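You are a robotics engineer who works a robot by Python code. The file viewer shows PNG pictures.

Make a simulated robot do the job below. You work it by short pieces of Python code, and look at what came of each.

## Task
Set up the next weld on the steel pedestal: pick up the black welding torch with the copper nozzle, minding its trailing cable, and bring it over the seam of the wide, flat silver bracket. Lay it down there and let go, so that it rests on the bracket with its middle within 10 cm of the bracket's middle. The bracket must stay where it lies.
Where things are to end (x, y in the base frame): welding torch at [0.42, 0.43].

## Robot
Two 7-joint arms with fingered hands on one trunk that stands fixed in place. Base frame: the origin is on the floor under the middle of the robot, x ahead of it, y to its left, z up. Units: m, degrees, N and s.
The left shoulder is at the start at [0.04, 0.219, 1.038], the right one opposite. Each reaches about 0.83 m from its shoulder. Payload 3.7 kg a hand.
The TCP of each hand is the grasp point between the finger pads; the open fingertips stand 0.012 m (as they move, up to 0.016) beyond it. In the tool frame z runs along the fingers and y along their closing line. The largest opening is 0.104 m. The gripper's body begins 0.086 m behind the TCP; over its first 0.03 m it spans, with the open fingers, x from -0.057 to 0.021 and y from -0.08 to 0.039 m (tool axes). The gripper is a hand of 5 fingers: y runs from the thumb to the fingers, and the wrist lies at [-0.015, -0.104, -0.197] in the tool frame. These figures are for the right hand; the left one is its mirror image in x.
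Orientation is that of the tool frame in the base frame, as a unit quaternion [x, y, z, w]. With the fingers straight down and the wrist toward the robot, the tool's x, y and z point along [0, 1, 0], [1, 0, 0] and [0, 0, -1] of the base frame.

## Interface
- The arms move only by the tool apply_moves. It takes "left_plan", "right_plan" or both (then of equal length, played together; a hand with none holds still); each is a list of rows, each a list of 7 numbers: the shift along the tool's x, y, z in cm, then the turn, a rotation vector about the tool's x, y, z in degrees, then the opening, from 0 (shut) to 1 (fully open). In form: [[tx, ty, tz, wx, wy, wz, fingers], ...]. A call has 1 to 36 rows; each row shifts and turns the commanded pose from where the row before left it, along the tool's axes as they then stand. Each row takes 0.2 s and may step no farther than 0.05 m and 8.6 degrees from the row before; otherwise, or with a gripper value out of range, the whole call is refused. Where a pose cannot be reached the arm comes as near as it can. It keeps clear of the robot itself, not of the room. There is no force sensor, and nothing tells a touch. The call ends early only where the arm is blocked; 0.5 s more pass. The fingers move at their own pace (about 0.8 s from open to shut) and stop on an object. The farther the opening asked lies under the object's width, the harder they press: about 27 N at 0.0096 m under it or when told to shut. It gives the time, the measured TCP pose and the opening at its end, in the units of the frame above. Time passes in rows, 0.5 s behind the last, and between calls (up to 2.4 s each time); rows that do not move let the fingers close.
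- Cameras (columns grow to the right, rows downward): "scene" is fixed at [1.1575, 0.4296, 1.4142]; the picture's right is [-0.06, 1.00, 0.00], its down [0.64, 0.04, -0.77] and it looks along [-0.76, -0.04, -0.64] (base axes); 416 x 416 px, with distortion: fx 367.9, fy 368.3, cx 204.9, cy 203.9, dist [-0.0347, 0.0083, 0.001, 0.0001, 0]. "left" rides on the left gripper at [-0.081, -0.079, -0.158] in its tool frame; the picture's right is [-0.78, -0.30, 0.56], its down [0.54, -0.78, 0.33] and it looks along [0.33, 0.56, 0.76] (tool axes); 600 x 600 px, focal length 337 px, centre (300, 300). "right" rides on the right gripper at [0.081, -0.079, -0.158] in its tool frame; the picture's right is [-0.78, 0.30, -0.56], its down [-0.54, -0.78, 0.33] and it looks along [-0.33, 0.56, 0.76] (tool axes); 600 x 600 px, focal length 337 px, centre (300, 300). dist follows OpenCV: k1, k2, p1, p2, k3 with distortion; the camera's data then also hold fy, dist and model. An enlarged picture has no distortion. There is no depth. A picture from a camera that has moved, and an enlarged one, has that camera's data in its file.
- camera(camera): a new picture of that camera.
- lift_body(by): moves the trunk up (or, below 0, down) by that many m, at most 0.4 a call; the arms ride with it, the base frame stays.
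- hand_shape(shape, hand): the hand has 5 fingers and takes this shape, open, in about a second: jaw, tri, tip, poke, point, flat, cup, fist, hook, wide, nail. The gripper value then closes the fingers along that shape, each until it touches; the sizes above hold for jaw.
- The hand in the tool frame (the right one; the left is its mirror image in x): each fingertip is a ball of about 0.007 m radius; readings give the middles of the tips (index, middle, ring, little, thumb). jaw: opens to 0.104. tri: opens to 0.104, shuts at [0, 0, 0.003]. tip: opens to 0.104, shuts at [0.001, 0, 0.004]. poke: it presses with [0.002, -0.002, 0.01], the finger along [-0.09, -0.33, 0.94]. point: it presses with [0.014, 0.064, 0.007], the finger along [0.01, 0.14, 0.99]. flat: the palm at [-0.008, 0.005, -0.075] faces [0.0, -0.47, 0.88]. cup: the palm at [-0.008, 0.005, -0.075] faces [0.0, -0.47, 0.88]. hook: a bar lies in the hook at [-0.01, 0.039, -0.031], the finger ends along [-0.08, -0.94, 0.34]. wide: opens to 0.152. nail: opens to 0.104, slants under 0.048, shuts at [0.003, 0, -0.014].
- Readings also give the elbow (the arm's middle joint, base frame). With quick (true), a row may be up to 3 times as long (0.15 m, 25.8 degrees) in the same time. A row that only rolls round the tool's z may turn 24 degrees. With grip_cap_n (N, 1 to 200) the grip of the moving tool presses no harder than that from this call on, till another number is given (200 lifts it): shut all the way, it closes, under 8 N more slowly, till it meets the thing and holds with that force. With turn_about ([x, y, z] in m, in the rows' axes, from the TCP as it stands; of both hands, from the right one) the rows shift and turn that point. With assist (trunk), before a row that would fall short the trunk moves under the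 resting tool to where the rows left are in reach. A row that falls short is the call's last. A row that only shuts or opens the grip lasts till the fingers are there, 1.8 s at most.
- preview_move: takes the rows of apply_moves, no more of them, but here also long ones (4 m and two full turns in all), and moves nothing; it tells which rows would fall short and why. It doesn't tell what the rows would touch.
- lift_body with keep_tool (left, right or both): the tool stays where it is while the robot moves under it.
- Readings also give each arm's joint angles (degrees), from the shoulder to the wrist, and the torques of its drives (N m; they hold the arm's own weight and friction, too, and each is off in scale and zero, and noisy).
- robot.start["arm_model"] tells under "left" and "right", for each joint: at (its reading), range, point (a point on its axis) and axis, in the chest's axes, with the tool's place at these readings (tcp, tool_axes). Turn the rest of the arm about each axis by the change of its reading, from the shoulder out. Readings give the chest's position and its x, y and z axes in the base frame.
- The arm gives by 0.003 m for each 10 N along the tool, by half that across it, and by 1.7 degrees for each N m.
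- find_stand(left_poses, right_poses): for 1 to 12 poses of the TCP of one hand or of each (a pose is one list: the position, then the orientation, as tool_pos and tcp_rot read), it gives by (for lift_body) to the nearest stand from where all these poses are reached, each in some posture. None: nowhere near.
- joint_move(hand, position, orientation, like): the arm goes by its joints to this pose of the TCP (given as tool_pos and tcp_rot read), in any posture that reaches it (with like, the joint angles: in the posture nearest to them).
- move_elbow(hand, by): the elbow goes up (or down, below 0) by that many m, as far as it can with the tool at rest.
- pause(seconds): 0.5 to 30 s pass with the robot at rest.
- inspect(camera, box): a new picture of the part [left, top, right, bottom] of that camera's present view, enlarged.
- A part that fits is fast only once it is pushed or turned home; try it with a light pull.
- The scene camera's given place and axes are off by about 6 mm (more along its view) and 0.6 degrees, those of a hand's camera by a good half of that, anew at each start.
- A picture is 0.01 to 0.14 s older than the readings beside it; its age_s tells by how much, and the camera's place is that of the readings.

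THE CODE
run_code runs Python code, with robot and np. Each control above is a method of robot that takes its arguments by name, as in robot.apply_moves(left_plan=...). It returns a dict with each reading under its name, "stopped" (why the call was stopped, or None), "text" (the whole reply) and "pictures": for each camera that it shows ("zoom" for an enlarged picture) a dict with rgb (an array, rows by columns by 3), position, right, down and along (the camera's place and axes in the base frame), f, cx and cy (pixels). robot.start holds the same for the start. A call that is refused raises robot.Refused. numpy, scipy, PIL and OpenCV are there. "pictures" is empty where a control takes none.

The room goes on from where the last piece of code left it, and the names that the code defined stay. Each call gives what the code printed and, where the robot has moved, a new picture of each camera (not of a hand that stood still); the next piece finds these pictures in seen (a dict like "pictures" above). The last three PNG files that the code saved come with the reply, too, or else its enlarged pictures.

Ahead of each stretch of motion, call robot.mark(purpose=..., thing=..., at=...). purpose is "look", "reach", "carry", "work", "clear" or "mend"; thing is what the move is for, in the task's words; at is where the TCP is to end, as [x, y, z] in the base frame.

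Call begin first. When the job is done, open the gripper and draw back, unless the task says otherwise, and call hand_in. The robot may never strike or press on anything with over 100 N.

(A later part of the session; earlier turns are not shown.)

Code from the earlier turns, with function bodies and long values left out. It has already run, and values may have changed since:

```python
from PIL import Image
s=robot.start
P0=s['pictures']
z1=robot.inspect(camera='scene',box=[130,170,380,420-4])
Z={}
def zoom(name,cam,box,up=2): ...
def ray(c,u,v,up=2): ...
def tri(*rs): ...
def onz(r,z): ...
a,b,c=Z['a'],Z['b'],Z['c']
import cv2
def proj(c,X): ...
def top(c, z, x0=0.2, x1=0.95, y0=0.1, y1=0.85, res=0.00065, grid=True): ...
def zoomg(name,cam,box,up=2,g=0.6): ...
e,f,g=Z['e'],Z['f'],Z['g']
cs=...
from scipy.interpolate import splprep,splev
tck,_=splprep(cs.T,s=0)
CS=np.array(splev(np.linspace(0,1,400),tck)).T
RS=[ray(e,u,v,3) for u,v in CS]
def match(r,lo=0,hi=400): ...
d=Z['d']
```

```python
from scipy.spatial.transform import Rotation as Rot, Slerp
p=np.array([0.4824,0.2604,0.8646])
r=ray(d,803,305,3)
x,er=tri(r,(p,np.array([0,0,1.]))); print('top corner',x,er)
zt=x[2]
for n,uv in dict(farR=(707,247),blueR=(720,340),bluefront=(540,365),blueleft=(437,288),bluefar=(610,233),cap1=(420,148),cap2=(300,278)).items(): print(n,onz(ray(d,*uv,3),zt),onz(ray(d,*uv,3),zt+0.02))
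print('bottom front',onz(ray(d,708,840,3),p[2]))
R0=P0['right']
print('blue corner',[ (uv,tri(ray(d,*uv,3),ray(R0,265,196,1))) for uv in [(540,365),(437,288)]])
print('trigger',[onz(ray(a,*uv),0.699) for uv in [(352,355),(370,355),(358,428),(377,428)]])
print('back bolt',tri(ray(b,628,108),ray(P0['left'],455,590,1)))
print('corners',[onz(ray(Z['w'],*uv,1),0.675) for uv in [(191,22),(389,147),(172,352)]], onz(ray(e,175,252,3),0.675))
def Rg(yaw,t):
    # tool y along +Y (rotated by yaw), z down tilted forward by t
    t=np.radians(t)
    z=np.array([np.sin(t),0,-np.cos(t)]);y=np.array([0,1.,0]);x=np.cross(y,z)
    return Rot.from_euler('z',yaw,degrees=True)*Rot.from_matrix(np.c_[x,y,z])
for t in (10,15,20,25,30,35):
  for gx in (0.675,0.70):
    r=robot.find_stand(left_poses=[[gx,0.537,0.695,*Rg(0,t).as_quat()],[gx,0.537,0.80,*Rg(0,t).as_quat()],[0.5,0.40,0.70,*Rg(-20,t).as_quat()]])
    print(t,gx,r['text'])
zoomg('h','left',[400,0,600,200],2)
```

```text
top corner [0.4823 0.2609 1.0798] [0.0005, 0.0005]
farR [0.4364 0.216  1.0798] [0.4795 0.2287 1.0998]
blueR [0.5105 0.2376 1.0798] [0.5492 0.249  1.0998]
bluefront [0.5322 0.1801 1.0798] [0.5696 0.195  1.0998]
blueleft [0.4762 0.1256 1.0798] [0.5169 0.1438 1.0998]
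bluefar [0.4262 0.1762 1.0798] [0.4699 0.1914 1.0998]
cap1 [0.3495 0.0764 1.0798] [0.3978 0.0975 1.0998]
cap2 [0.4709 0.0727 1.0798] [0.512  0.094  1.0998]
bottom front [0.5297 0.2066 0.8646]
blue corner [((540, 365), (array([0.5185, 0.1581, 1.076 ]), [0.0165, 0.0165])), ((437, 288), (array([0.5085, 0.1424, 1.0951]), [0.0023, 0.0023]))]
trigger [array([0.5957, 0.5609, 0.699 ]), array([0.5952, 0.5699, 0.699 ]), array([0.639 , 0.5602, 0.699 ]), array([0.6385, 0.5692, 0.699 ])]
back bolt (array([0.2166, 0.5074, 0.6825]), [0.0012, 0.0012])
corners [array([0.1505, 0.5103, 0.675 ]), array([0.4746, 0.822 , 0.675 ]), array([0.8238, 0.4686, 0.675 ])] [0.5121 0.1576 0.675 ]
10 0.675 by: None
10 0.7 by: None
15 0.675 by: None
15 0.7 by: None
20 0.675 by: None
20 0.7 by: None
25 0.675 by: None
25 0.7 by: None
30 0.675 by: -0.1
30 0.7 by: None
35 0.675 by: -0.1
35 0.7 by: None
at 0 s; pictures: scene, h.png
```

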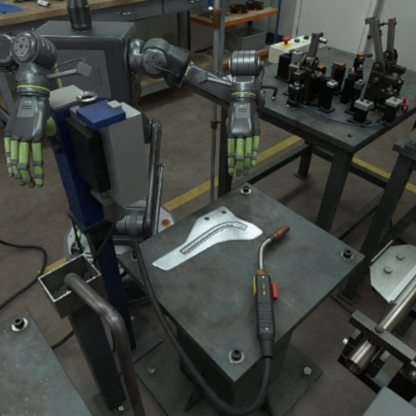

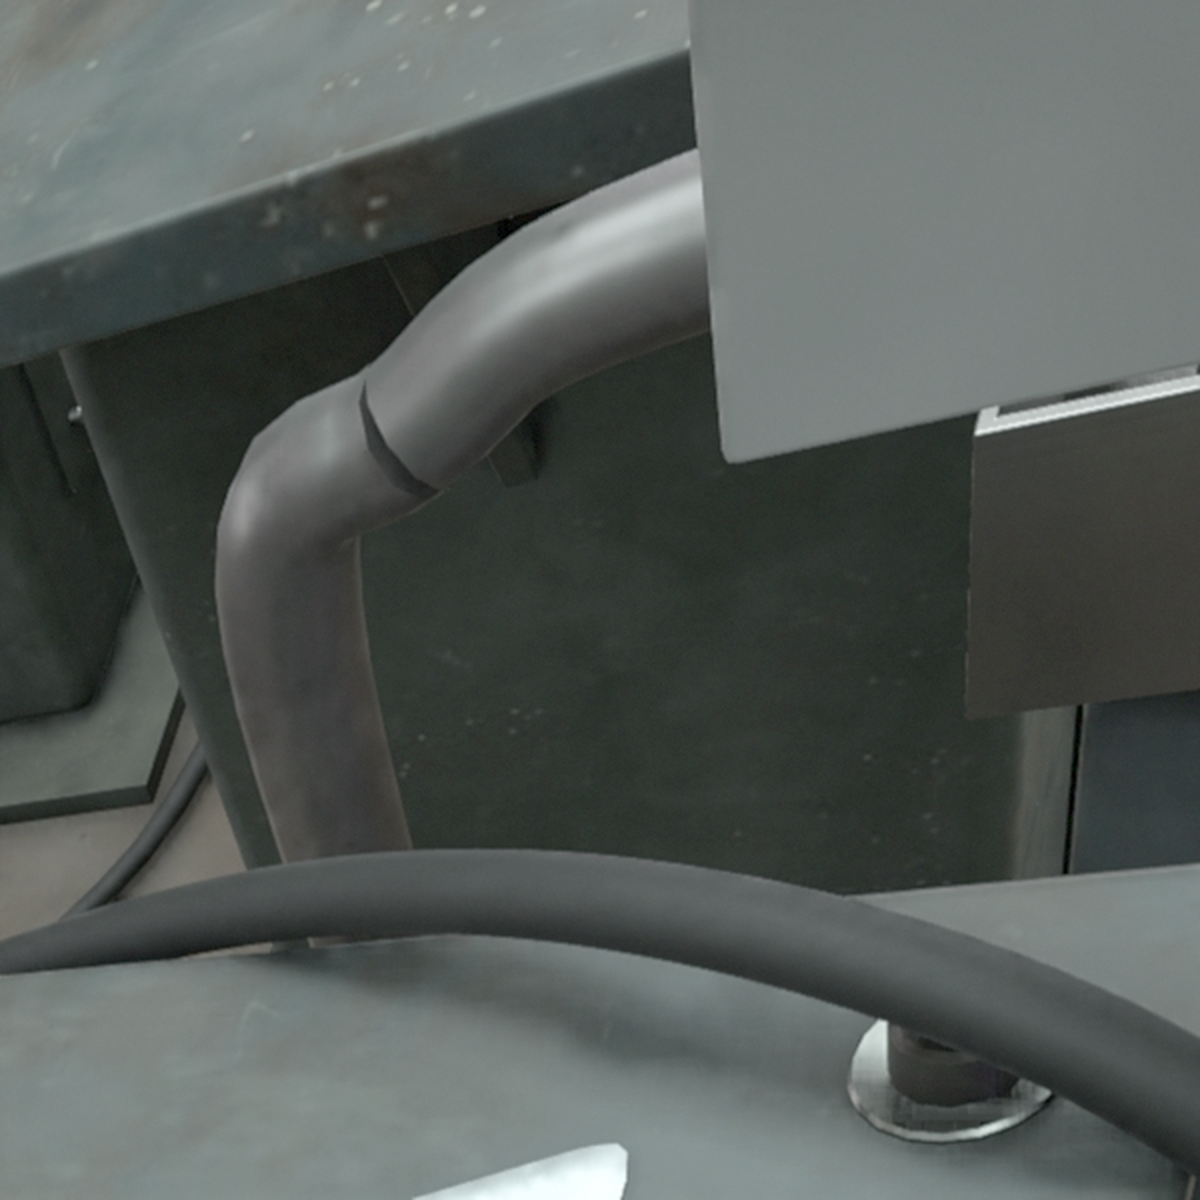

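```python
from scipy.optimize import least_squares
AM=s['arm_model']
def fk(q,hand='left',chest=None):
    m=AM[hand]; chest=np.array(s['chest position'] if chest is None else chest); C=np.array(s['chest axes']).T
    R=np.eye(3);t=np.zeros(3);pts=[]
    for i in range(7):
        p=np.array(m['point'][i]);ax=np.array(m['axis'][i]);ax=ax/np.linalg.norm(ax)
        pts.append(R@p+t)
        Ri=Rot.from_rotvec(ax*np.radians(q[i]-m['at'][i])).as_matrix()
        t=R@(p-Ri@p)+t;R=R@Ri
    tcp=R@np.array(m['tcp'])+t; Rt=R@np.array(m['tool_axes']).T
    return C@tcp+chest,Rot.from_matrix(C@Rt),np.array(pts)@C.T+chest
q0=np.array(s['left_joint angles'])
for q4 in (2,10,20,30,40,50,60):
    q=q0.copy();q[3]=q4;_,_,pts=fk(q);print(q4,np.linalg.norm(pts[5]-pts[1]))
def row(p0,R0,p1,R1,g):
    return [*(R0.inv().apply(np.array(p1)-p0)*100),*((R0.inv()*R1).as_rotvec(degrees=True)),g]
pL=np.array(s['left_tool_pos']);RL=Rot.from_quat(s['left_tcp_rot'])
for t in (20,25,30,35,40):
    pre=np.array([0.66,0.537,0.78]);G=np.array([0.672,0.537,0.695])
    r=robot.preview_move(left_plan=[row(pL,RL,pre,Rg(0,t),0.7),row(pre,Rg(0,t),G,Rg(0,t),0.7)])
    print(t,r['text'])
```

```text
2 0.6106600431706777
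10 0.6112161494624332
20 0.6077314472668063
30 0.5996290105569936
40 0.5869708107904128
50 0.569853701084839
60 0.5484087285196468
20 every row is in reach
left fingertips at the last pose, as now bent (base frame): [[0.678, 0.596, 0.695], [0.662, 0.597, 0.688], [0.645, 0.598, 0.686], [0.624, 0.595, 0.699], [0.672, 0.479, 0.694]]
25 every row is in reach
left fingertips at the last pose, as now bent (base frame): [[0.678, 0.596, 0.696], [0.663, 0.597, 0.688], [0.646, 0.598, 0.684], [0.624, 0.595, 0.695], [0.672, 0.479, 0.694]]
30 every row is in reach
left fingertips at the last pose, as now bent (base frame): [[0.678, 0.596, 0.696], [0.664, 0.597, 0.687], [0.647, 0.598, 0.682], [0.625, 0.595, 0.691], [0.672, 0.479, 0.694]]
35 every row is in reach
left fingertips at the last pose, as now bent (base frame): [[0.678, 0.596, 0.697], [0.665, 0.597, 0.686], [0.648, 0.598, 0.68], [0.625, 0.595, 0.687], [0.673, 0.479, 0.694]]
40 every row is in reach
left fingertips at the last pose, as now bent (base frame): [[0.678, 0.596, 0.698], [0.665, 0.597, 0.686], [0.65, 0.598, 0.678], [0.626, 0.595, 0.683], [0.673, 0.479, 0.694]]
at 0 s; pictures: scene
```

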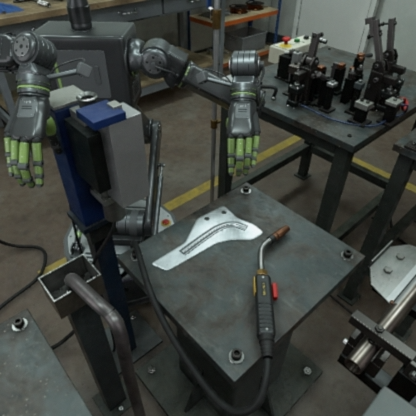

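```python
robot.mark(purpose='reach',thing='welding torch',at=[0.672,0.537,0.695])
r=robot.hand_shape(shape='tri',hand='left')
print(r['text'])
zoomg('i','scene',[200,80,290,185],2)
```

```text
time_s: 0.9
left_tool_pos: [0.3686, 0.4593, 0.9055]
left_tcp_rot: [0.708, 0.707, -0.001, 0.001]
left_grip_width: 0.102
left_shape: tri
left_fingertips: [[-0.0089, 0.0584, 0.0035], [0.0089, 0.0589, 0.0043], [0.0245, -0.0064, -0.0532], [0.0367, -0.0088, -0.0542], [0.0001, -0.0585, 0.0019]]
left_joint angles: [0.0, 62.0, 38.5, 118.9, 69.6, -98.9, 10.0]
left_joint torques: [5.65, 13.43, 4.76, 1.56, -0.14, 0.75, 0.05]
left_elbow: [0.0557, 0.5062, 0.9003]
right_tool_pos: [0.5382, 0.0677, 0.9797]
right_tcp_rot: [0.707, 0.707, -0.002, 0.0]
right_grip_width: 0.1035
right_shape: jaw
right_fingertips: [[0.006, 0.0578, 0.0035], [-0.0112, 0.0593, 0.0038], [-0.0286, 0.0591, 0.0005], [-0.0438, 0.0568, -0.0195], [-0.0003, -0.0598, 0.0018]]
right_joint angles: [110.0, 4.7, -90.5, 78.5, -106.2, 84.9, -105.3]
right_joint torques: [16.46, 2.19, 5.67, -1.56, -0.68, -0.24, 0.05]
right_elbow: [0.3389, -0.2249, 1.1461]
trunk travel left (down, up): [-0.275, 0.196]
chest position: [0.0011, 0.0017, 1.0376]
chest axes: [[1.0, 0.0, -0.001], [0.0, 1.0, -0.0023], [0.001, 0.0023, 1.0]]
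at 1 s; pictures: scene, i.png
```

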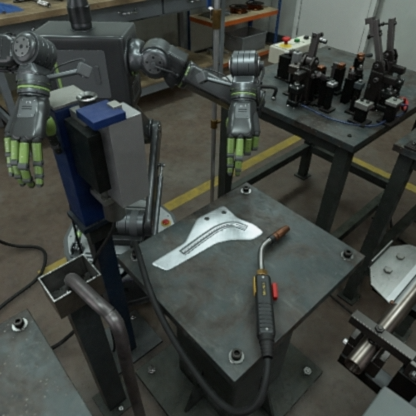

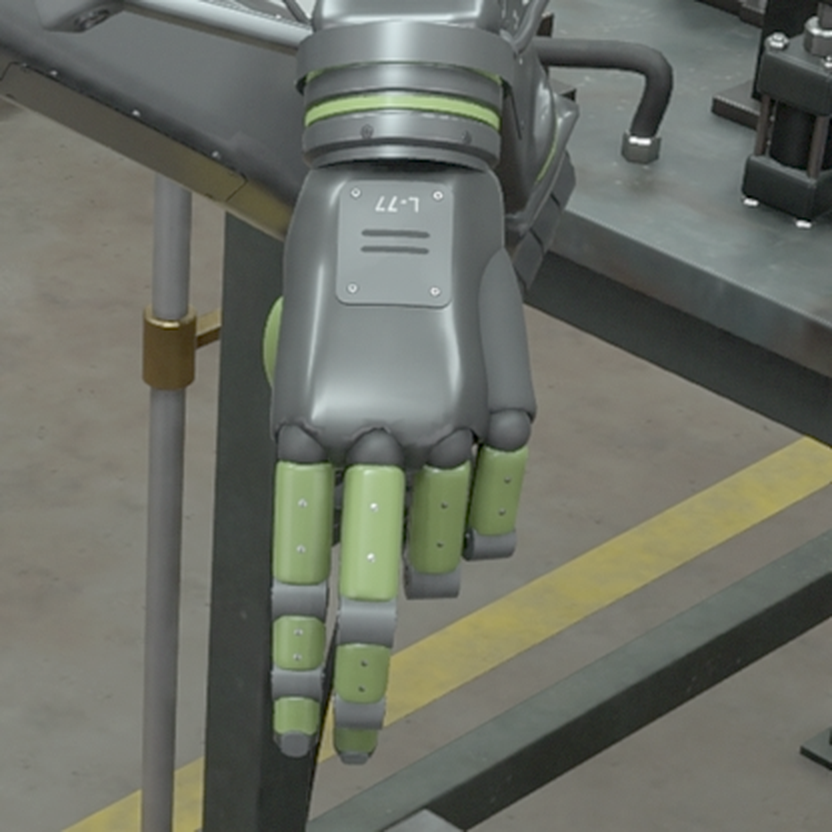

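```python
pL=np.array(r['left_tool_pos']);RL=Rot.from_quat(r['left_tcp_rot'])
i=Z['i']
for n,uv in dict(idx=(295,742),mid=(356,750),ringPIP=(433,580),litPIP=(490,541),ringMCP=(448,450),midPIP=(367,620)).items():
    p,dd=ray(i,*uv)
    print(n,[RL.inv().apply(p+dd*((pL[0]+y-p[0])/dd[0])-pL).round(4).tolist() for y in (0.02,0.03,0.04,0.0587)])
j=zoomg('j','left',[170,200,400,430],2)
```

```text
idx [[-0.0096, 0.02, 0.0356], [-0.0099, 0.03, 0.0285], [-0.0102, 0.04, 0.0215], [-0.0106, 0.0587, 0.0082]]
mid [[0.0102, 0.02, 0.0379], [0.0097, 0.03, 0.0308], [0.0092, 0.04, 0.0237], [0.0082, 0.0587, 0.0104]]
ringPIP [[0.0301, 0.02, -0.0273], [0.0293, 0.03, -0.0336], [0.0285, 0.04, -0.0398], [0.027, 0.0587, -0.0515]]
litPIP [[0.0463, 0.0199, -0.0419], [0.0453, 0.0299, -0.048], [0.0443, 0.0399, -0.054], [0.0425, 0.0586, -0.0654]]
ringMCP [[0.031, 0.02, -0.0728], [0.0302, 0.03, -0.0785], [0.0294, 0.04, -0.0842], [0.028, 0.0587, -0.0948]]
midPIP [[0.0107, 0.02, -0.0119], [0.0101, 0.03, -0.0184], [0.0096, 0.04, -0.0248], [0.0086, 0.0587, -0.0369]]
at 1 s; pictures: j.png
```

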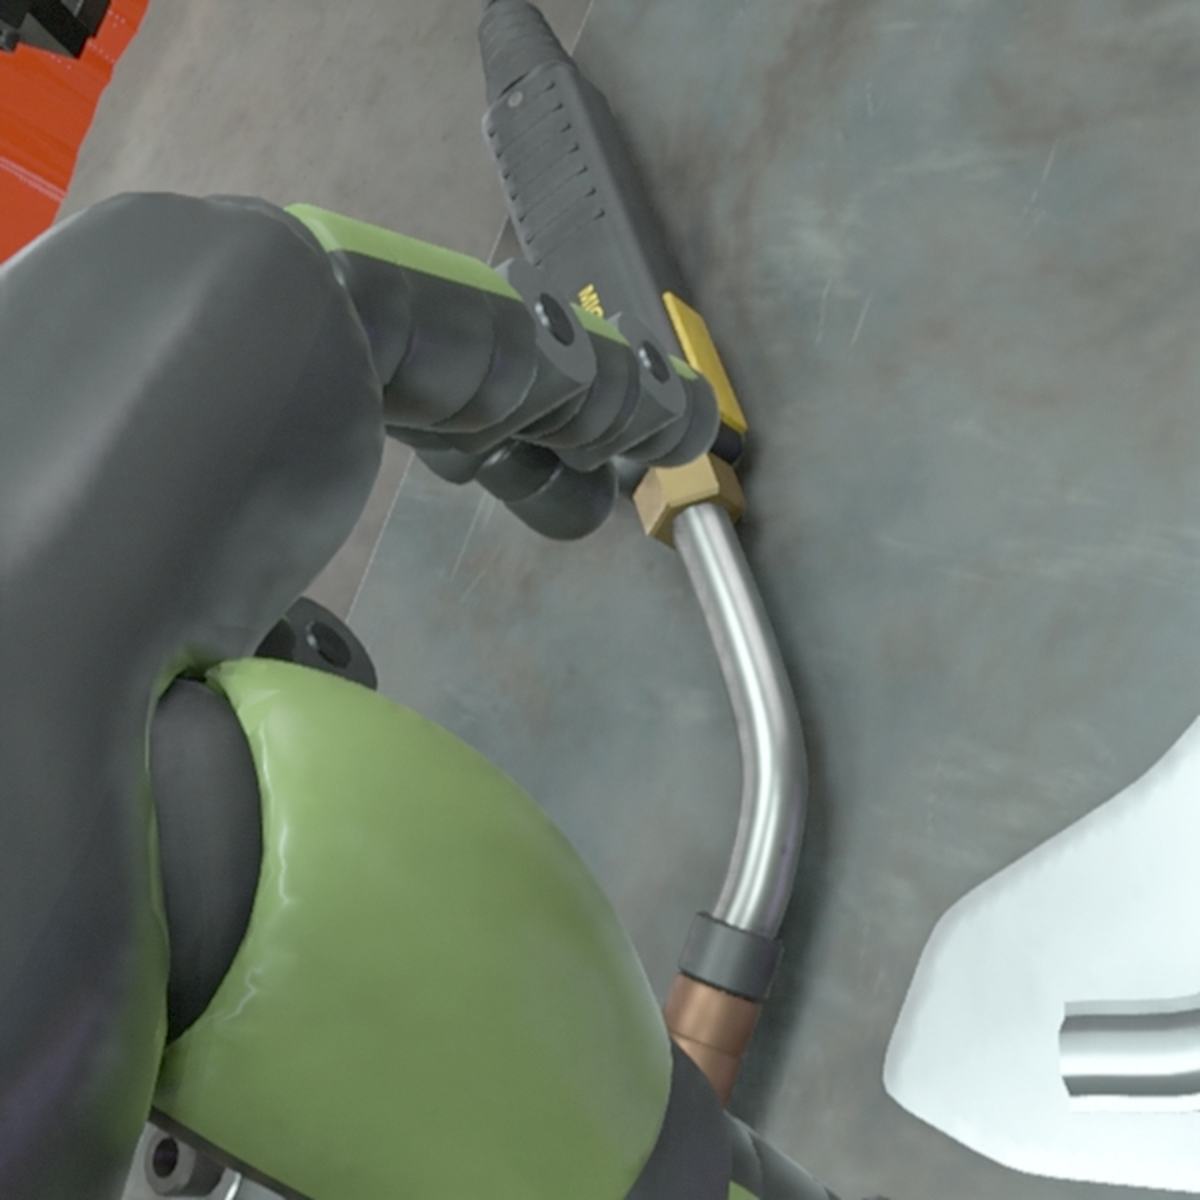

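```python
def prof(n,ramp=2):
    v=np.ones(n)
    for k in range(ramp):
        v[k]=min(v[k],(k+1)/(ramp+1)); v[n-1-k]=min(v[n-1-k],(k+1)/(ramp+1))
    return np.cumsum(v)/v.sum()
def rows_from(p0,R0,poses):
    out=[];p,R=np.array(p0),R0
    for p1,R1,g in poses:
        out.append([float(x) for x in row(p,R,p1,R1,g)]);p,R=np.array(p1),R1
    return out
def bez(P,u):
    P=[np.array(p,float) for p in P]
    while len(P)>1: P=[(1-u)*a+u*b for a,b in zip(P[:-1],P[1:])]
    return P[0]
def show(r):
    for k in ['time_s','stopped','left_tool_pos','left_tcp_rot','left_grip_width','left_fingertips','left_joint angles','left_joint torques','left_elbow','right_tool_pos','right_elbow','chest position']: print(k,r.get(k))
T=24
pre=np.array([0.660,0.537,0.770]);Rp=Rg(0,T)
sl=Slerp([0,1],Rot.concatenate([RL,Rp]))
poses=[(bez([pL,[0.55,0.53,0.89],pre],u),sl(u),1-0.25*u) for u in prof(14)]
rows=rows_from(pL,RL,poses)
print(np.array(rows).round(2))
pv=robot.preview_move(left_plan=rows);print(pv['text'])
if 'every row is in reach' in pv['text']:
    robot.mark(purpose='reach',thing='welding torch',at=pre.tolist())
    r=robot.apply_moves(left_plan=rows);show(r)
    cp,cR=pre,Rp
```

```text
[[ 0.39  1.    0.09 -0.53 -0.52 -2.46  0.99]
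 [ 0.67  2.    0.25 -1.05 -1.04 -4.92  0.98]
 [ 0.69  2.97  0.53 -1.58 -1.56 -7.38  0.96]
 [ 0.26  2.9   0.74 -1.58 -1.56 -7.38  0.94]
 [-0.12  2.75  0.96 -1.58 -1.56 -7.38  0.92]
 [-0.45  2.55  1.18 -1.58 -1.56 -7.38  0.9 ]
 [-0.73  2.29  1.4  -1.58 -1.56 -7.38  0.88]
 [-0.94  2.    1.61 -1.58 -1.56 -7.38  0.85]
 [-1.08  1.68  1.82 -1.58 -1.56 -7.38  0.83]
 [-1.16  1.34  2.01 -1.58 -1.56 -7.38  0.81]
 [-1.16  1.    2.19 -1.58 -1.56 -7.38  0.79]
 [-1.1   0.67  2.35 -1.58 -1.56 -7.38  0.77]
 [-0.66  0.25  1.65 -1.05 -1.04 -4.92  0.76]
 [-0.3   0.06  0.85 -0.53 -0.52 -2.46  0.75]]
every row is in reach
left fingertips at the last pose, as now bent (base frame): [[0.669, 0.596, 0.772], [0.653, 0.597, 0.764], [0.615, 0.531, 0.809], [0.604, 0.529, 0.806], [0.661, 0.479, 0.769]]
time_s 4.2
stopped None
left_tool_pos [0.6615, 0.5396, 0.7692]
left_tcp_rot [-0.001, 0.978, 0.001, 0.206]
left_grip_width 0.0742
left_fingertips [[-0.0092, 0.044, 0.0049], [0.0081, 0.0411, 0.0025], [0.0246, -0.0072, -0.0564], [0.0349, -0.0088, -0.0644], [-0.0002, -0.0388, 0.0037]]
left_joint angles [56.7, 30.9, -18.1, 47.6, -2.1, -75.2, 90.3]
left_joint torques [15.69, 4.92, 1.84, 5.67, -0.78, 0.41, 0.01]
left_elbow [0.2817, 0.378, 0.9032]
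right_tool_pos [0.5382, 0.0678, 0.9798]
right_elbow [0.3381, -0.2238, 1.1471]
chest position [0.0022, 0.0012, 1.0368]
at 4 s; pictures: scene, left
```

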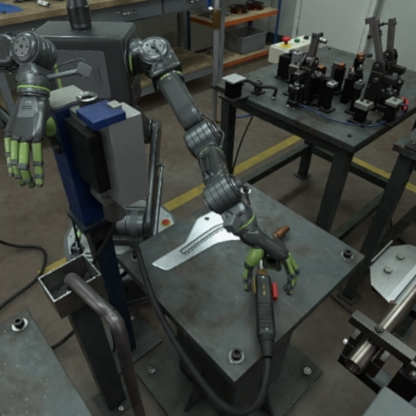

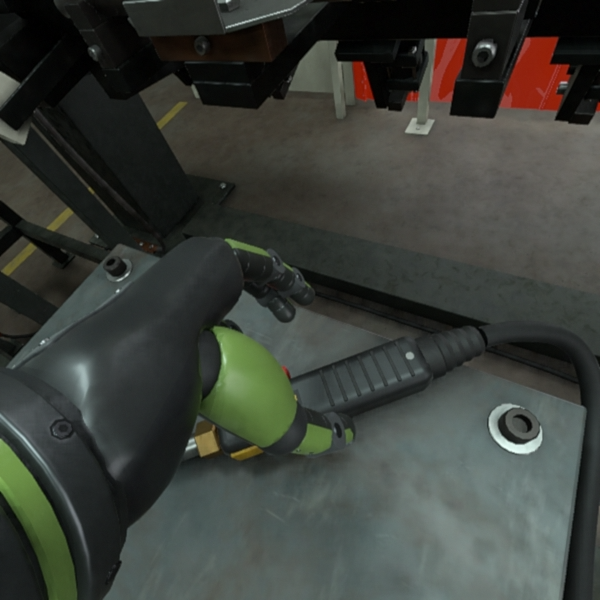

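```python
S1=dict(seen)
k=zoomg('k','left',[270,280,600,480],2)
l=zoomg('l','scene',[225,235,315,365],2)
print(k['rgb'].shape)
```

```text
(600, 600, 3)
at 4 s; pictures: k.png, l.png
```

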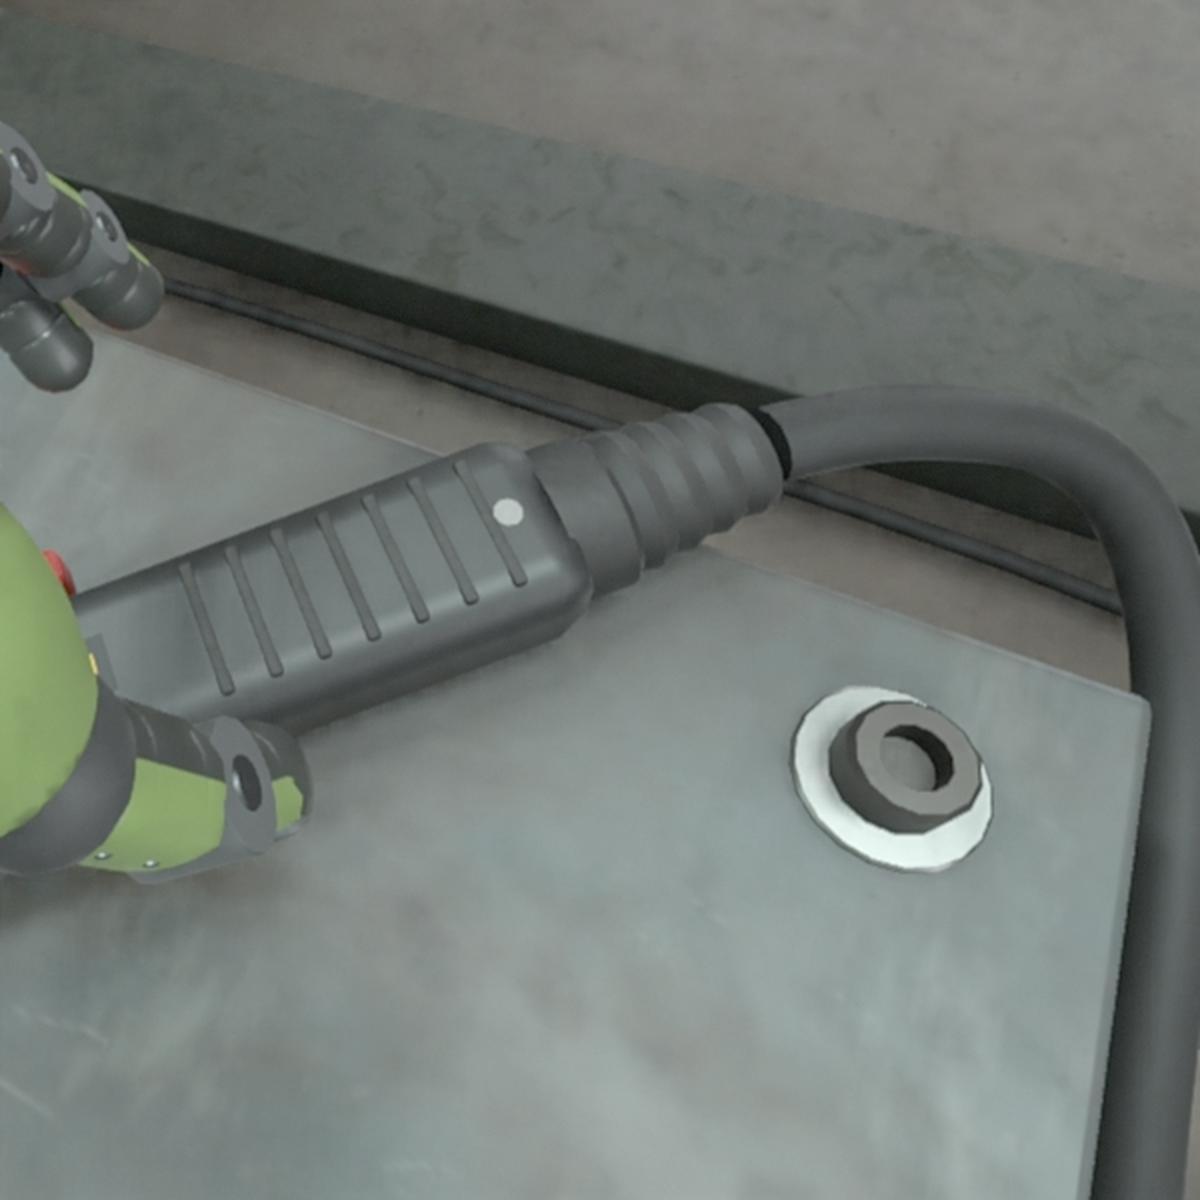

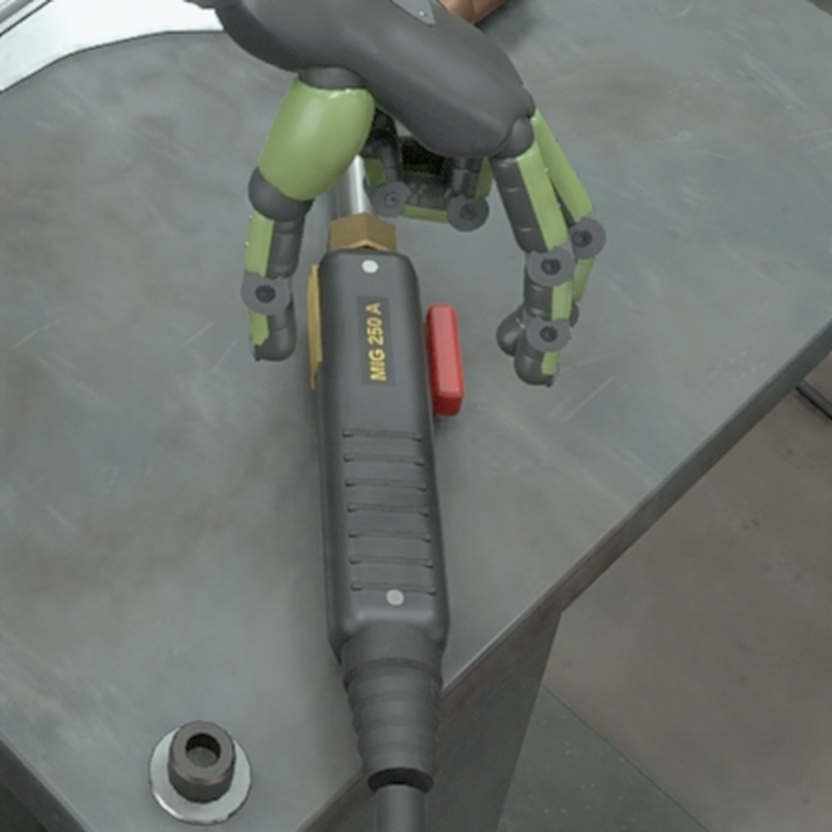

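```python
def T3(n,*rs): print(n,'all',*tri(*rs),' hand-only',*tri(*rs[:2]),' k+scene',*tri(rs[0],rs[-1]))
T3('screw',ray(k,508,512),ray(f,291,593),ray(l,394,597))
T3('bolt',ray(k,916,759),ray(f,556,243),ray(l,202,747))
T3('corner',ray(k,1151,702),ray(f,550,127),ray(e,902,1028,3))
T3('g1 near',ray(k,228,692),ray(f,460,808),ray(l,345,434))
T3('g1 far',ray(k,185,566),ray(f,333,905),ray(l,421,435))
T3('g7 near',ray(k,520,583),ray(f,363,562),ray(l,353,586))
T3('g7 far',ray(k,459,464),ray(f,246,657),ray(l,434,590))
print('trig end',tri(ray(k,64,565),ray(l,452,398)))
pm=np.array(r['left_tool_pos']);Rm=Rot.from_quat(r['left_tcp_rot'])
tips=Rm.apply(np.array(r['left_fingertips']))+pm
print(tips);print(proj(k,tips)*2+.5);print(proj(l,tips)*2+.5)
print('idx',tri(ray(k,128,294),ray(l,533,365)),'mid',tri(ray(k,55,355),ray(l,516,337)),'thumb',tri(ray(k,270,775),ray(l,275,341)))
```

```text
screw all [0.727  0.538  0.7083] [0.0056, 0.0042, 0.0026]  hand-only [0.734  0.5422 0.6985] [0.0032, 0.0032]  k+scene [0.7294 0.5372 0.7175] [0.0018, 0.0018]
bolt all [0.7745 0.4749 0.6914] [0.0059, 0.0042, 0.0029]  hand-only [0.7857 0.4777 0.6777] [0.0022, 0.0022]  k+scene [0.7759 0.4756 0.6995] [0.0028, 0.0028]
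corner all [0.8266 0.4713 0.6724] [0.0062, 0.0046, 0.0026]  hand-only [0.8431 0.4742 0.6548] [0.0021, 0.0021]  k+scene [0.8276 0.4722 0.68  ] [0.0027, 0.0027]
g1 near all [0.6631 0.5252 0.7062] [0.0055, 0.0039, 0.0032]  hand-only [0.6673 0.5281 0.6986] [0.0032, 0.0032]  k+scene [0.6677 0.5241 0.7187] [0.0015, 0.0015]
g1 far all [0.6632 0.5517 0.7072] [0.006, 0.0046, 0.0034]  hand-only [0.6679 0.5553 0.6989] [0.0036, 0.0036]  k+scene [0.6682 0.5496 0.7207] [0.0008, 0.0008]
g7 near all [0.723  0.5247 0.7068] [0.0056, 0.0042, 0.0027]  hand-only [0.7297 0.5283 0.6972] [0.0032, 0.0032]  k+scene [0.7253 0.5242 0.7161] [0.0019, 0.0019]
g7 far all [0.7232 0.5512 0.7072] [0.0057, 0.0047, 0.0025]  hand-only [0.7298 0.5553 0.6979] [0.0037, 0.0037]  k+scene [0.7256 0.5503 0.7167] [0.0014, 0.0014]
trig end (array([0.6446, 0.5635, 0.7103]), [0.0005, 0.0005])
[[0.6718 0.5836 0.7685]
 [0.655  0.5807 0.7637]
 [0.6163 0.5322 0.8109]
 [0.6036 0.5306 0.814 ]
 [0.6633 0.5008 0.7658]]
[[ 104.2908  295.2272]
 [  26.1779  355.4797]
 [-263.0251  589.6772]
 [-370.8738  629.9803]
 [ 222.6415  781.4127]]
[[543.0013 363.573 ]
 [526.2769 331.0465]
 [390.1626 146.4218]
 [383.7832 112.3681]
 [292.5417 336.1388]]
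idx (array([0.6757, 0.5792, 0.7726]), [0.0, 0.0]) mid (array([0.6602, 0.5763, 0.7671]), [0.0002, 0.0002]) thumb (array([0.6701, 0.496 , 0.7726]), [0.0019, 0.0019])
at 4 s; pictures: none, as the robot has not moved
```

```python
UP={'a':2,'b':2,'c':2,'d':3,'e':3,'f':2,'g':2,'i':2,'j':2,'k':2,'l':2}
SC=set('abdeil')
POSE={'c':0,'f':0,'g':0,'j':0,'k':1}
TOOL={0:(np.array(s['left_tool_pos']),Rot.from_quat(s['left_tcp_rot'])),1:(pm,Rm)}
obs={
'hole1':[('b',426,253),('c',836,824)],'hole2':[('b',513,220),('c',743,990)],
'tack1':[('b',331,431),('c',715,425)],'tack2':[('b',502,313),('c',631,760)],
'tipL':[('b',143,486),('c',888,199)],'tipR':[('b',714,324),('c',357,900)],
'screw':[('k',508,512),('f',291,593),('l',394,597)],
'bolt':[('k',916,759),('f',556,243),('l',202,747)],
'corner':[('k',1151,702),('f',550,127),('e',902,1028)],
'g1n':[('k',228,692),('f',460,808),('l',345,434)],'g1f':[('k',185,566),('f',333,905),('l',421,435)],
'g7n':[('k',520,583),('f',363,562),('l',353,586)],'g7f':[('k',459,464),('f',246,657),('l',434,590)],
'trig':[('k',64,565),('l',452,398)],
'idx1':[('k',128,294),('l',533,365)],'mid1':[('k',55,355),('l',516,337)],'th1':[('l',275,341)],
'mid0':[('j',570,492),('i',356,743)],'idx0':[('j',678,420),('i',295,735)],
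'ridx':[('d',232,703)],'rth':[('d',338,518)],
}
t0=RL.apply(np.array([[-0.0089, 0.0584, 0.0035], [0.0089, 0.0589, 0.0043]]))+pL
tr=Rot.from_quat(s['right_tcp_rot']).apply(np.array(s['right_fingertips']))+np.array(s['right_tool_pos'])
known={'idx1':tips[0],'mid1':tips[1],'th1':tips[4],'idx0':t0[0],'mid0':t0[1],'ridx':tr[0],'rth':tr[4]}
names=list(obs)
def corr(cam,x,scene,tool=None,dp=None):
    c=dict(cam)
    if scene: dt=x[0:3];dR=Rot.from_rotvec(x[3:6])
    else:
        dt=tool.apply(x[6:9]);dR=Rot.from_rotvec(tool.apply(x[9:12]))
        if dp is not None: dt=dt+dp[:3];dR=Rot.from_rotvec(dp[3:])*dR
    c['position']=np.array(cam['position'])+dt
    for kk in ('right','down','along'): c[kk]=dR.apply(np.array(cam[kk]))
    return c
def cc(n,x):
    if n in SC: return corr(Z[n],x,True)
    return corr(Z[n],x,False,TOOL[POSE[n]][1],x[12+6*POSE[n]:18+6*POSE[n]])
def res(x):
    out=[*(x[0:3]/0.005),*(x[3:6]/np.radians(.45)),*(x[6:9]/0.0028),*(x[9:12]/np.radians(.3))]
    for q in range(2): out+=[*(x[12+6*q:15+6*q]/0.0007),*(x[15+6*q:18+6*q]/np.radians(.12))]
    C={n:cc(n,x) for n in UP}
    X=dict(zip(names,x[24:].reshape(-1,3)))
    for n in names:
        for cn,u,v in obs[n]:
            p,dd=ray(C[cn],u,v,UP[cn]); sg=0.0012 if n in known or n in('trig','tipL','tipR') else 0.0005
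            out+=list(np.cross(X[n]-p,dd)/sg)
        if n in known: out+=list((X[n]-known[n])/0.001)
    zb=X['hole1'][2]
    out+=[(X['hole2'][2]-zb)/0.0005,(X['tipL'][2]-zb+0.001)/0.0015,(X['tipR'][2]-zb+0.001)/0.0015,(X['corner'][2]-zb+0.003)/0.0015]
    return np.array(out)
x0=np.r_[np.zeros(24),np.concatenate([known[n] if n in known else tri(*[ray(Z[cn],u,v,UP[cn]) for cn,u,v in obs[n]])[0] for n in names])]
sol=least_squares(res,x0,loss='soft_l1',x_scale=0.001);XB=sol.x
print(sol.cost,XB[:3],np.degrees(XB[3:6]),XB[6:9],np.degrees(XB[9:12]))
for n,X in zip(names,XB[24:].reshape(-1,3)): print(n,X,(X-known[n]) if n in known else '')
```

```text
10.333251979203233 [-0.0025  0.0007 -0.002 ] [0.3836 0.0411 0.1003] [ 0.0006 -0.002  -0.0068] [-0.2992  0.3819 -0.1579]
hole1 [0.3566 0.3941 0.6835] 
hole2 [0.3251 0.443  0.6835] 
tack1 [0.4955 0.3531 0.6839] 
tack2 [0.4025 0.4385 0.6834] 
tipL [0.5369 0.2626 0.6826] 
tipR [0.4034 0.5542 0.6829] 
screw [0.726  0.5406 0.7153] 
bolt [0.7734 0.4777 0.6988] 
corner [0.8253 0.4744 0.6801] 
g1n [0.6621 0.5275 0.7135] 
g1f [0.6621 0.554  0.7144] 
g7n [0.7219 0.5272 0.714 ] 
g7f [0.7221 0.5537 0.7143] 
trig [0.6374 0.5685 0.7035] 
idx1 [0.6711 0.5839 0.769 ] [-0.0007  0.0003  0.0005]
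mid1 [0.6548 0.5808 0.7637] [-0.0002  0.0002  0.    ]
th1 [0.6633 0.5    0.7658] [ 0.     -0.0008 -0.0001]
mid0 [0.4279 0.469  0.9007] [ 0.0004  0.0009 -0.0005]
idx0 [0.4271 0.4506 0.9014] [ 0.0001  0.0003 -0.0006]
ridx [0.5962 0.0732 0.9764] [ 0.0002 -0.0003  0.0001]
rth [0.4783 0.0674 0.9784] [-0.0001 -0.0001  0.0003]
at 4 s; pictures: none, as the robot has not moved
```

```python
lc=corr(l,XB,True)
for n,uv in dict(PIP=(468,212),DIP=(393,198)).items():
    p,dd=ray(lc,*uv); nx=Rm.apply([1,0,0]); X=p+dd*((0.019-(p-pm)@nx)/(dd@nx)); X=X+nx*0.008
    print(n,Rm.inv().apply(X-pm),'lowest rel TCP',X[2]-pm[2]-0.008)
G=np.array([0.672,0.5395,0.701])
poses=[(bez([pm,[0.670,0.5395,0.74],G],u),Rm,0.75-0.1*u) for u in prof(5,2)]
rows=rows_from(pm,Rm,poses)
pv=robot.preview_move(left_plan=rows);print(pv['text'])
if 'every row is in reach' in pv['text']:
    robot.mark(purpose='reach',thing='welding torch',at=G.tolist())
    r=robot.apply_moves(left_plan=rows+[[0,0,0,0,0,0,0.65],[0,0,0,0,0,0,0]]);show(r)
    zoomg('m','scene',[225,245,315,365],2)
```

```text
PIP [ 0.027   0.0233 -0.0379] lowest rel TCP 0.01583814510978377
DIP [ 0.027  -0.0023 -0.0418] lowest rel TCP 0.019367844319227452
every row is in reach
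left fingertips at the last pose, as now bent (base frame): [[0.681, 0.582, 0.702], [0.664, 0.579, 0.697], [0.624, 0.531, 0.745], [0.612, 0.53, 0.746], [0.672, 0.499, 0.699]]
time_s 8.4
stopped None
left_tool_pos [0.672, 0.5379, 0.7005]
left_tcp_rot [-0.001, 0.979, 0.002, 0.205]
left_grip_width 0.0313
left_fingertips [[-0.0093, 0.0235, 0.0046], [0.01, 0.0258, 0.0034], [0.0249, -0.0062, -0.0642], [0.0359, -0.0079, -0.0703], [-0.0004, -0.0251, 0.0032]]
left_joint angles [58.1, 26.6, -19.4, 31.8, -5.5, -62.3, 94.8]
left_joint torques [17.11, 6.5, 1.63, 6.97, -1.13, 0.52, 0.1]
left_elbow [0.2947, 0.3542, 0.9039]
right_tool_pos [0.5387, 0.068, 0.9794]
right_elbow [0.3381, -0.2238, 1.1471]
chest position [0.0037, 0.0019, 1.0374]
at 9 s; pictures: scene, left, m.png
```

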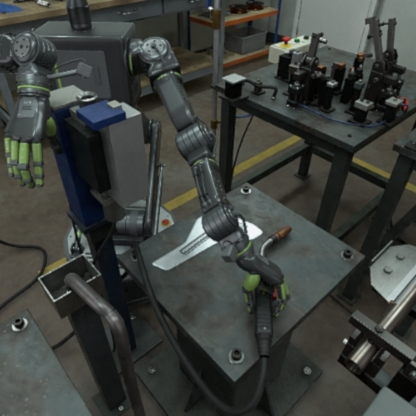

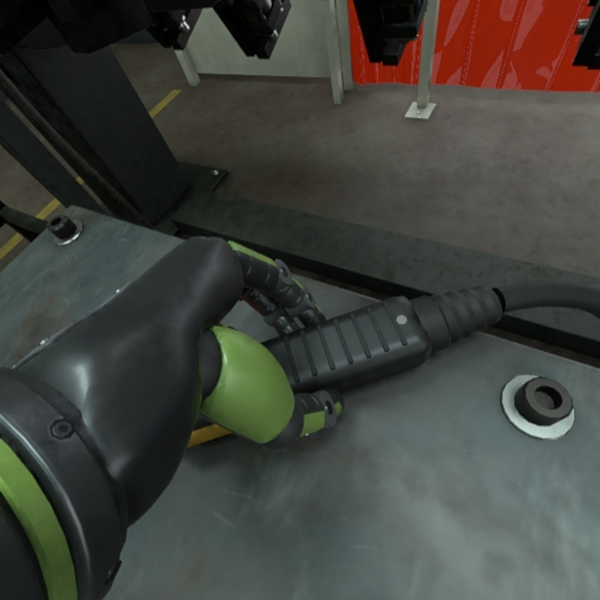

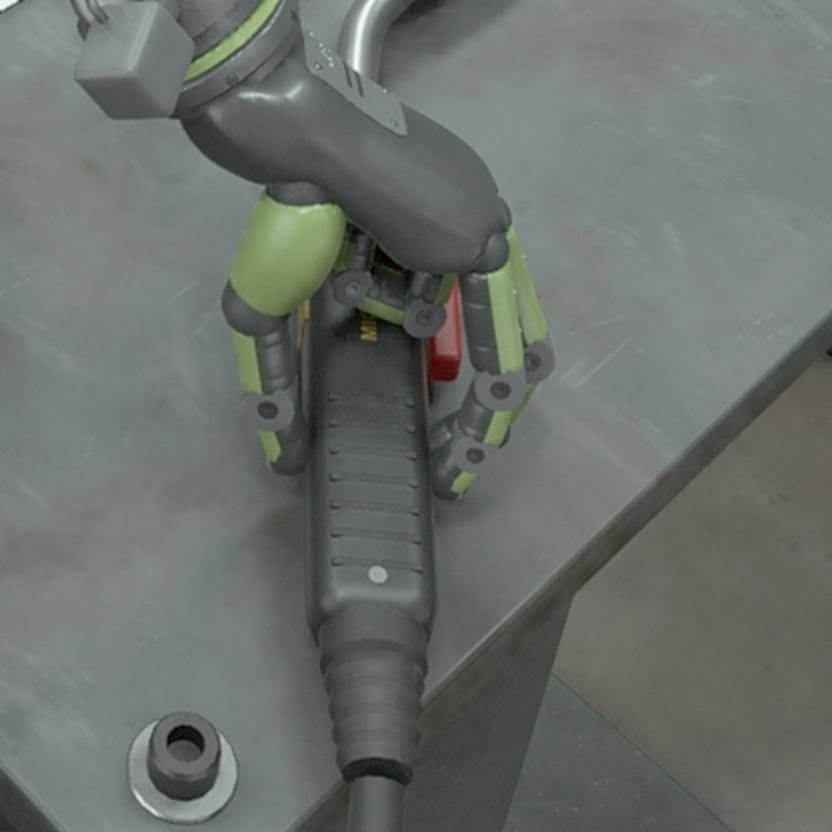

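```python
S2=dict(seen); pg=np.array(r['left_tool_pos']);Rgr=Rot.from_quat(r['left_tcp_rot'])
n0=zoomg('n0','scene',[200,210,370,380],2)
k0=zoomg('k0','left',[230,250,530,480],2)
up=pg+np.array([-0.012,-0.012,0.125])
poses=[(bez([pg,pg+[0,0,0.07],up],u),Rgr,0) for u in prof(10,3)]
rows=rows_from(pg,Rgr,poses)
pv=robot.preview_move(left_plan=rows);print(pv['text'])
if 'every row is in reach' in pv['text']:
    robot.mark(purpose='carry',thing='welding torch',at=up.tolist())
    r=robot.apply_moves(left_plan=rows);show(r)
    zoomg('n1','scene',[110,166,360,416],3)
```

```text
every row is in reach
left fingertips at the last pose, as now bent (base frame): [[0.667, 0.55, 0.828], [0.651, 0.551, 0.821], [0.608, 0.52, 0.877], [0.596, 0.519, 0.877], [0.659, 0.501, 0.825]]
time_s 11.0
stopped None
left_tool_pos [0.6572, 0.5266, 0.827]
left_tcp_rot [0.0, 0.978, 0.001, 0.21]
left_grip_width 0.0295
left_fingertips [[-0.0078, 0.0228, 0.0038], [0.0075, 0.0256, 0.0043], [0.0241, -0.0035, -0.0649], [0.0369, -0.0044, -0.0694], [-0.0004, -0.0251, 0.0032]]
left_joint angles [58.8, 32.3, -18.0, 56.0, -0.8, -84.4, 88.1]
left_joint torques [19.37, 6.47, 3.19, 7.94, -1.48, 1.02, 0.13]
left_elbow [0.281, 0.3826, 0.913]
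right_tool_pos [0.5387, 0.068, 0.9795]
right_elbow [0.3374, -0.2266, 1.1463]
chest position [0.0039, 0.0023, 1.0379]
at 11 s; pictures: scene, left, n0.png, k0.png, n1.png
```

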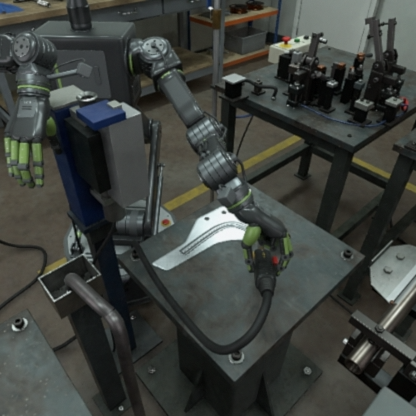

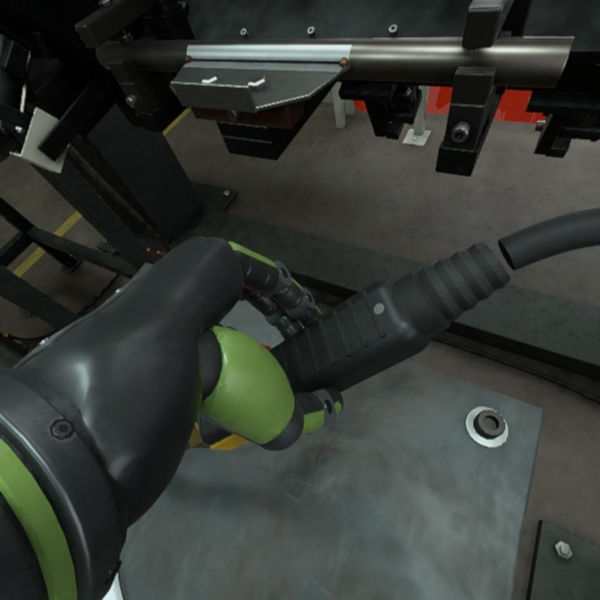

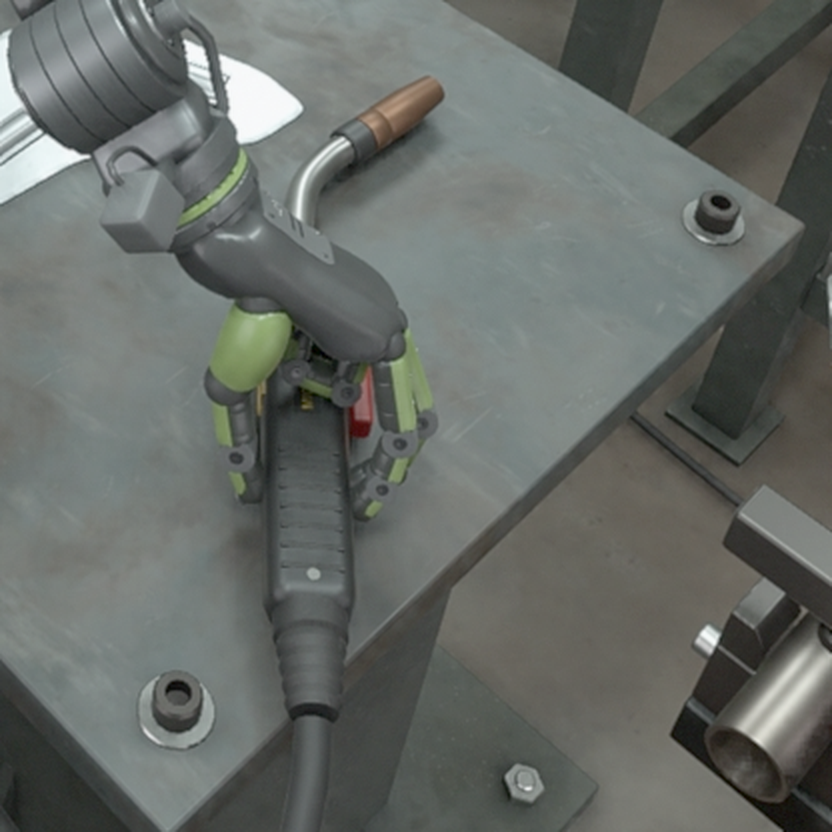

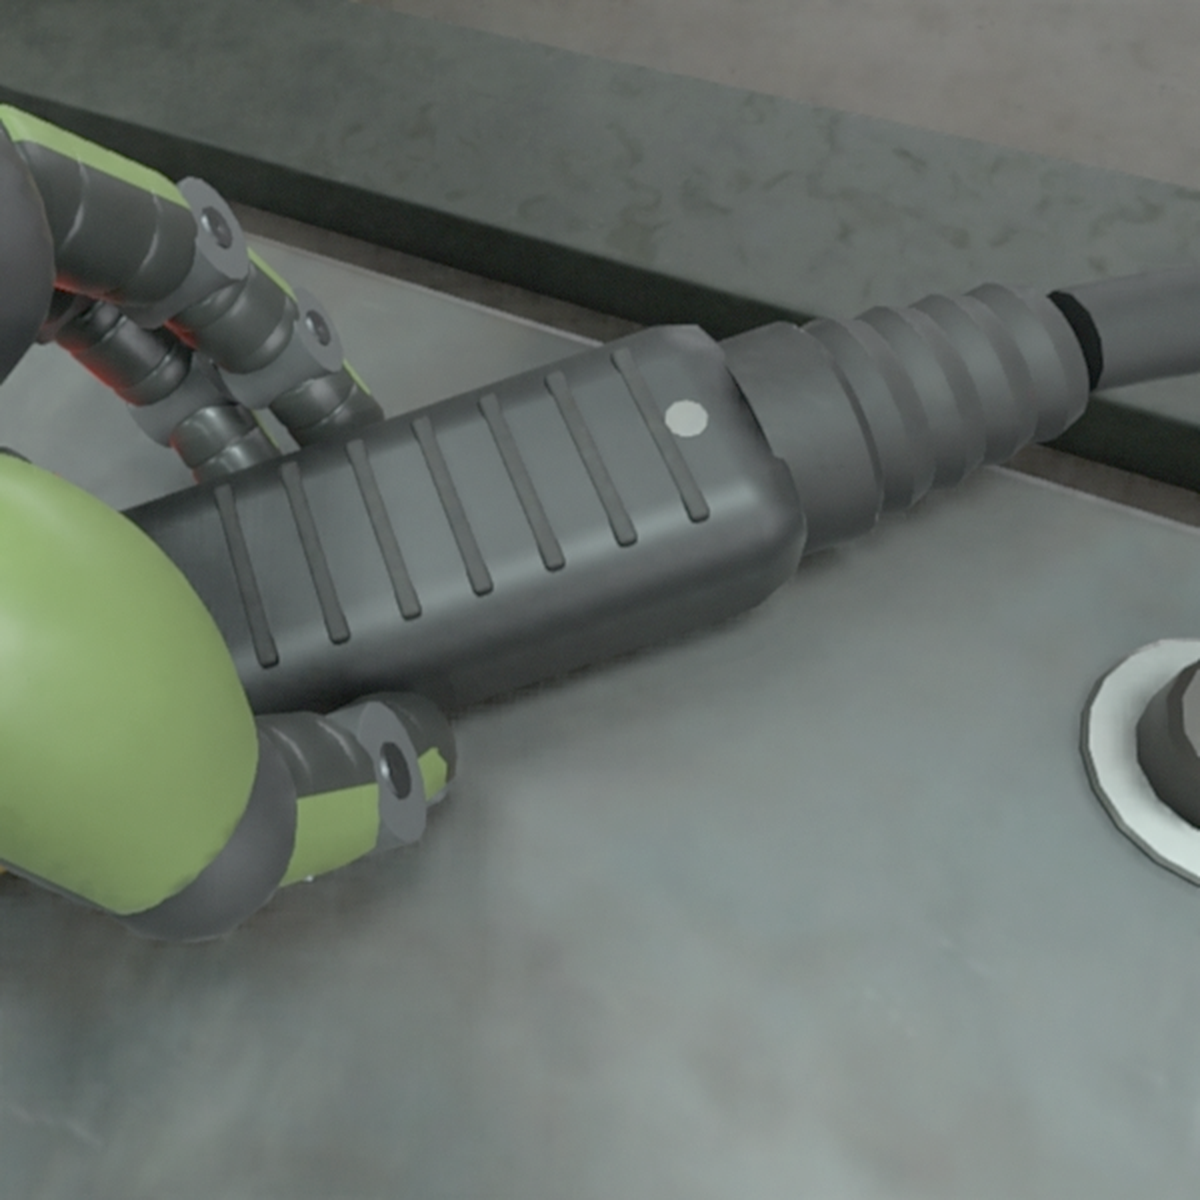

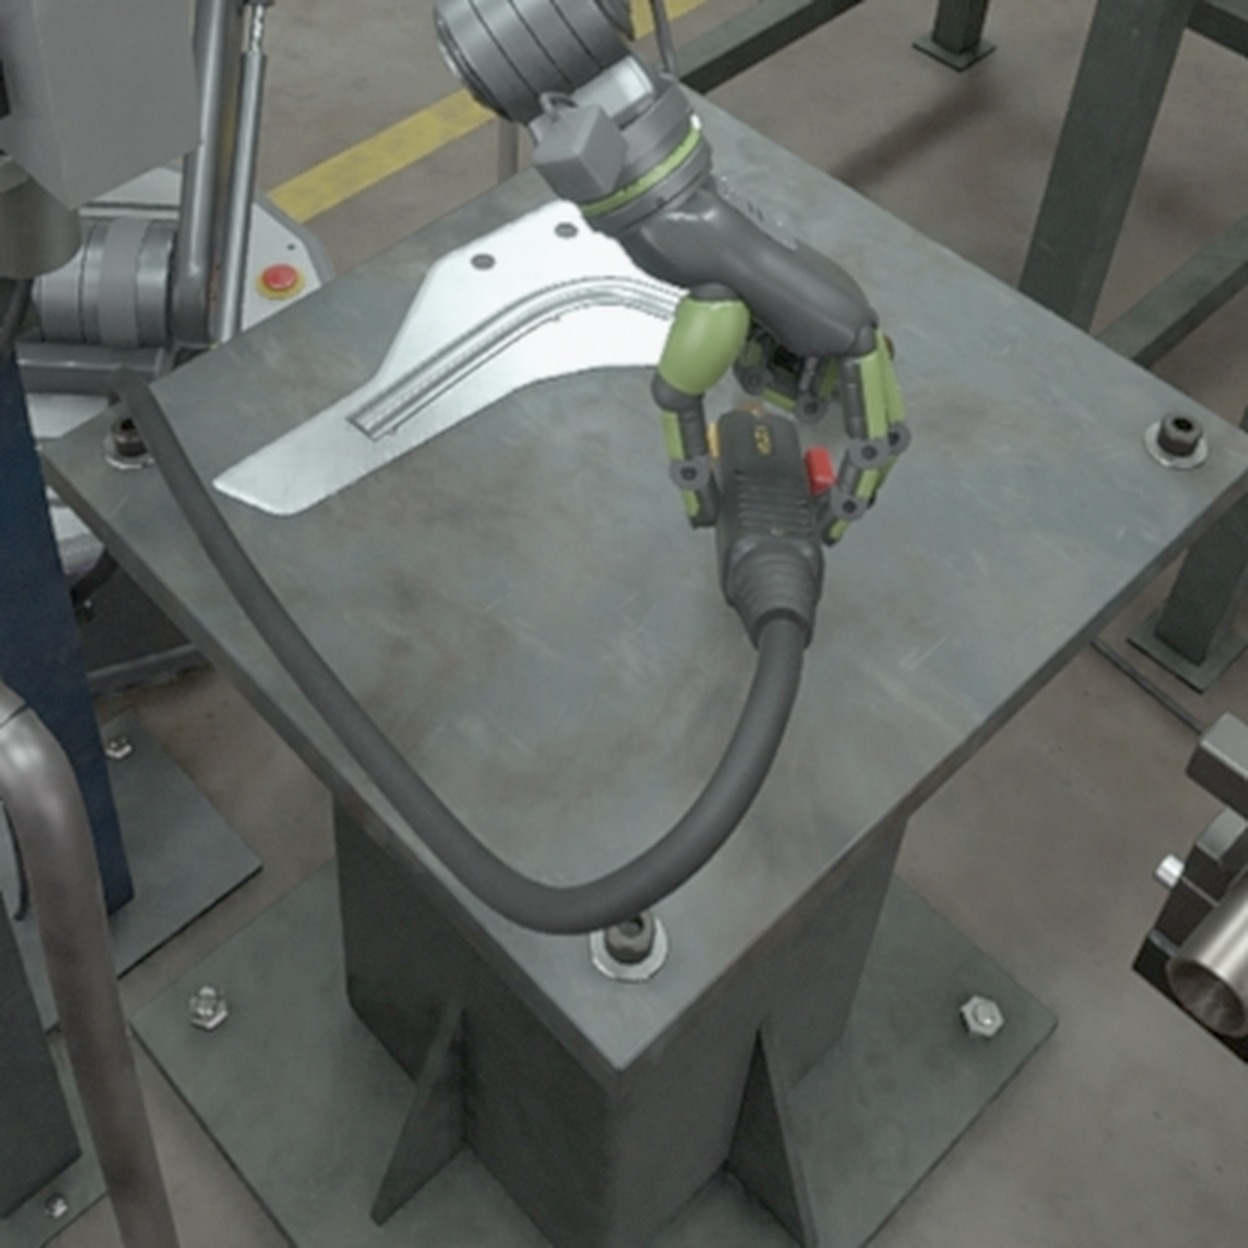

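```python
S3=dict(seen); p3=np.array(r['left_tool_pos']);R3=Rot.from_quat(r['left_tcp_rot'])
k1=zoomg('k1','left',[180,200,540,480],2)
n2=zoomg('n2','scene',[225,215,315,305],3)
print(r['left_joint torques'])
```

```text
[19.37, 6.47, 3.19, 7.94, -1.48, 1.02, 0.13]
at 11 s; pictures: k1.png, n2.png
```

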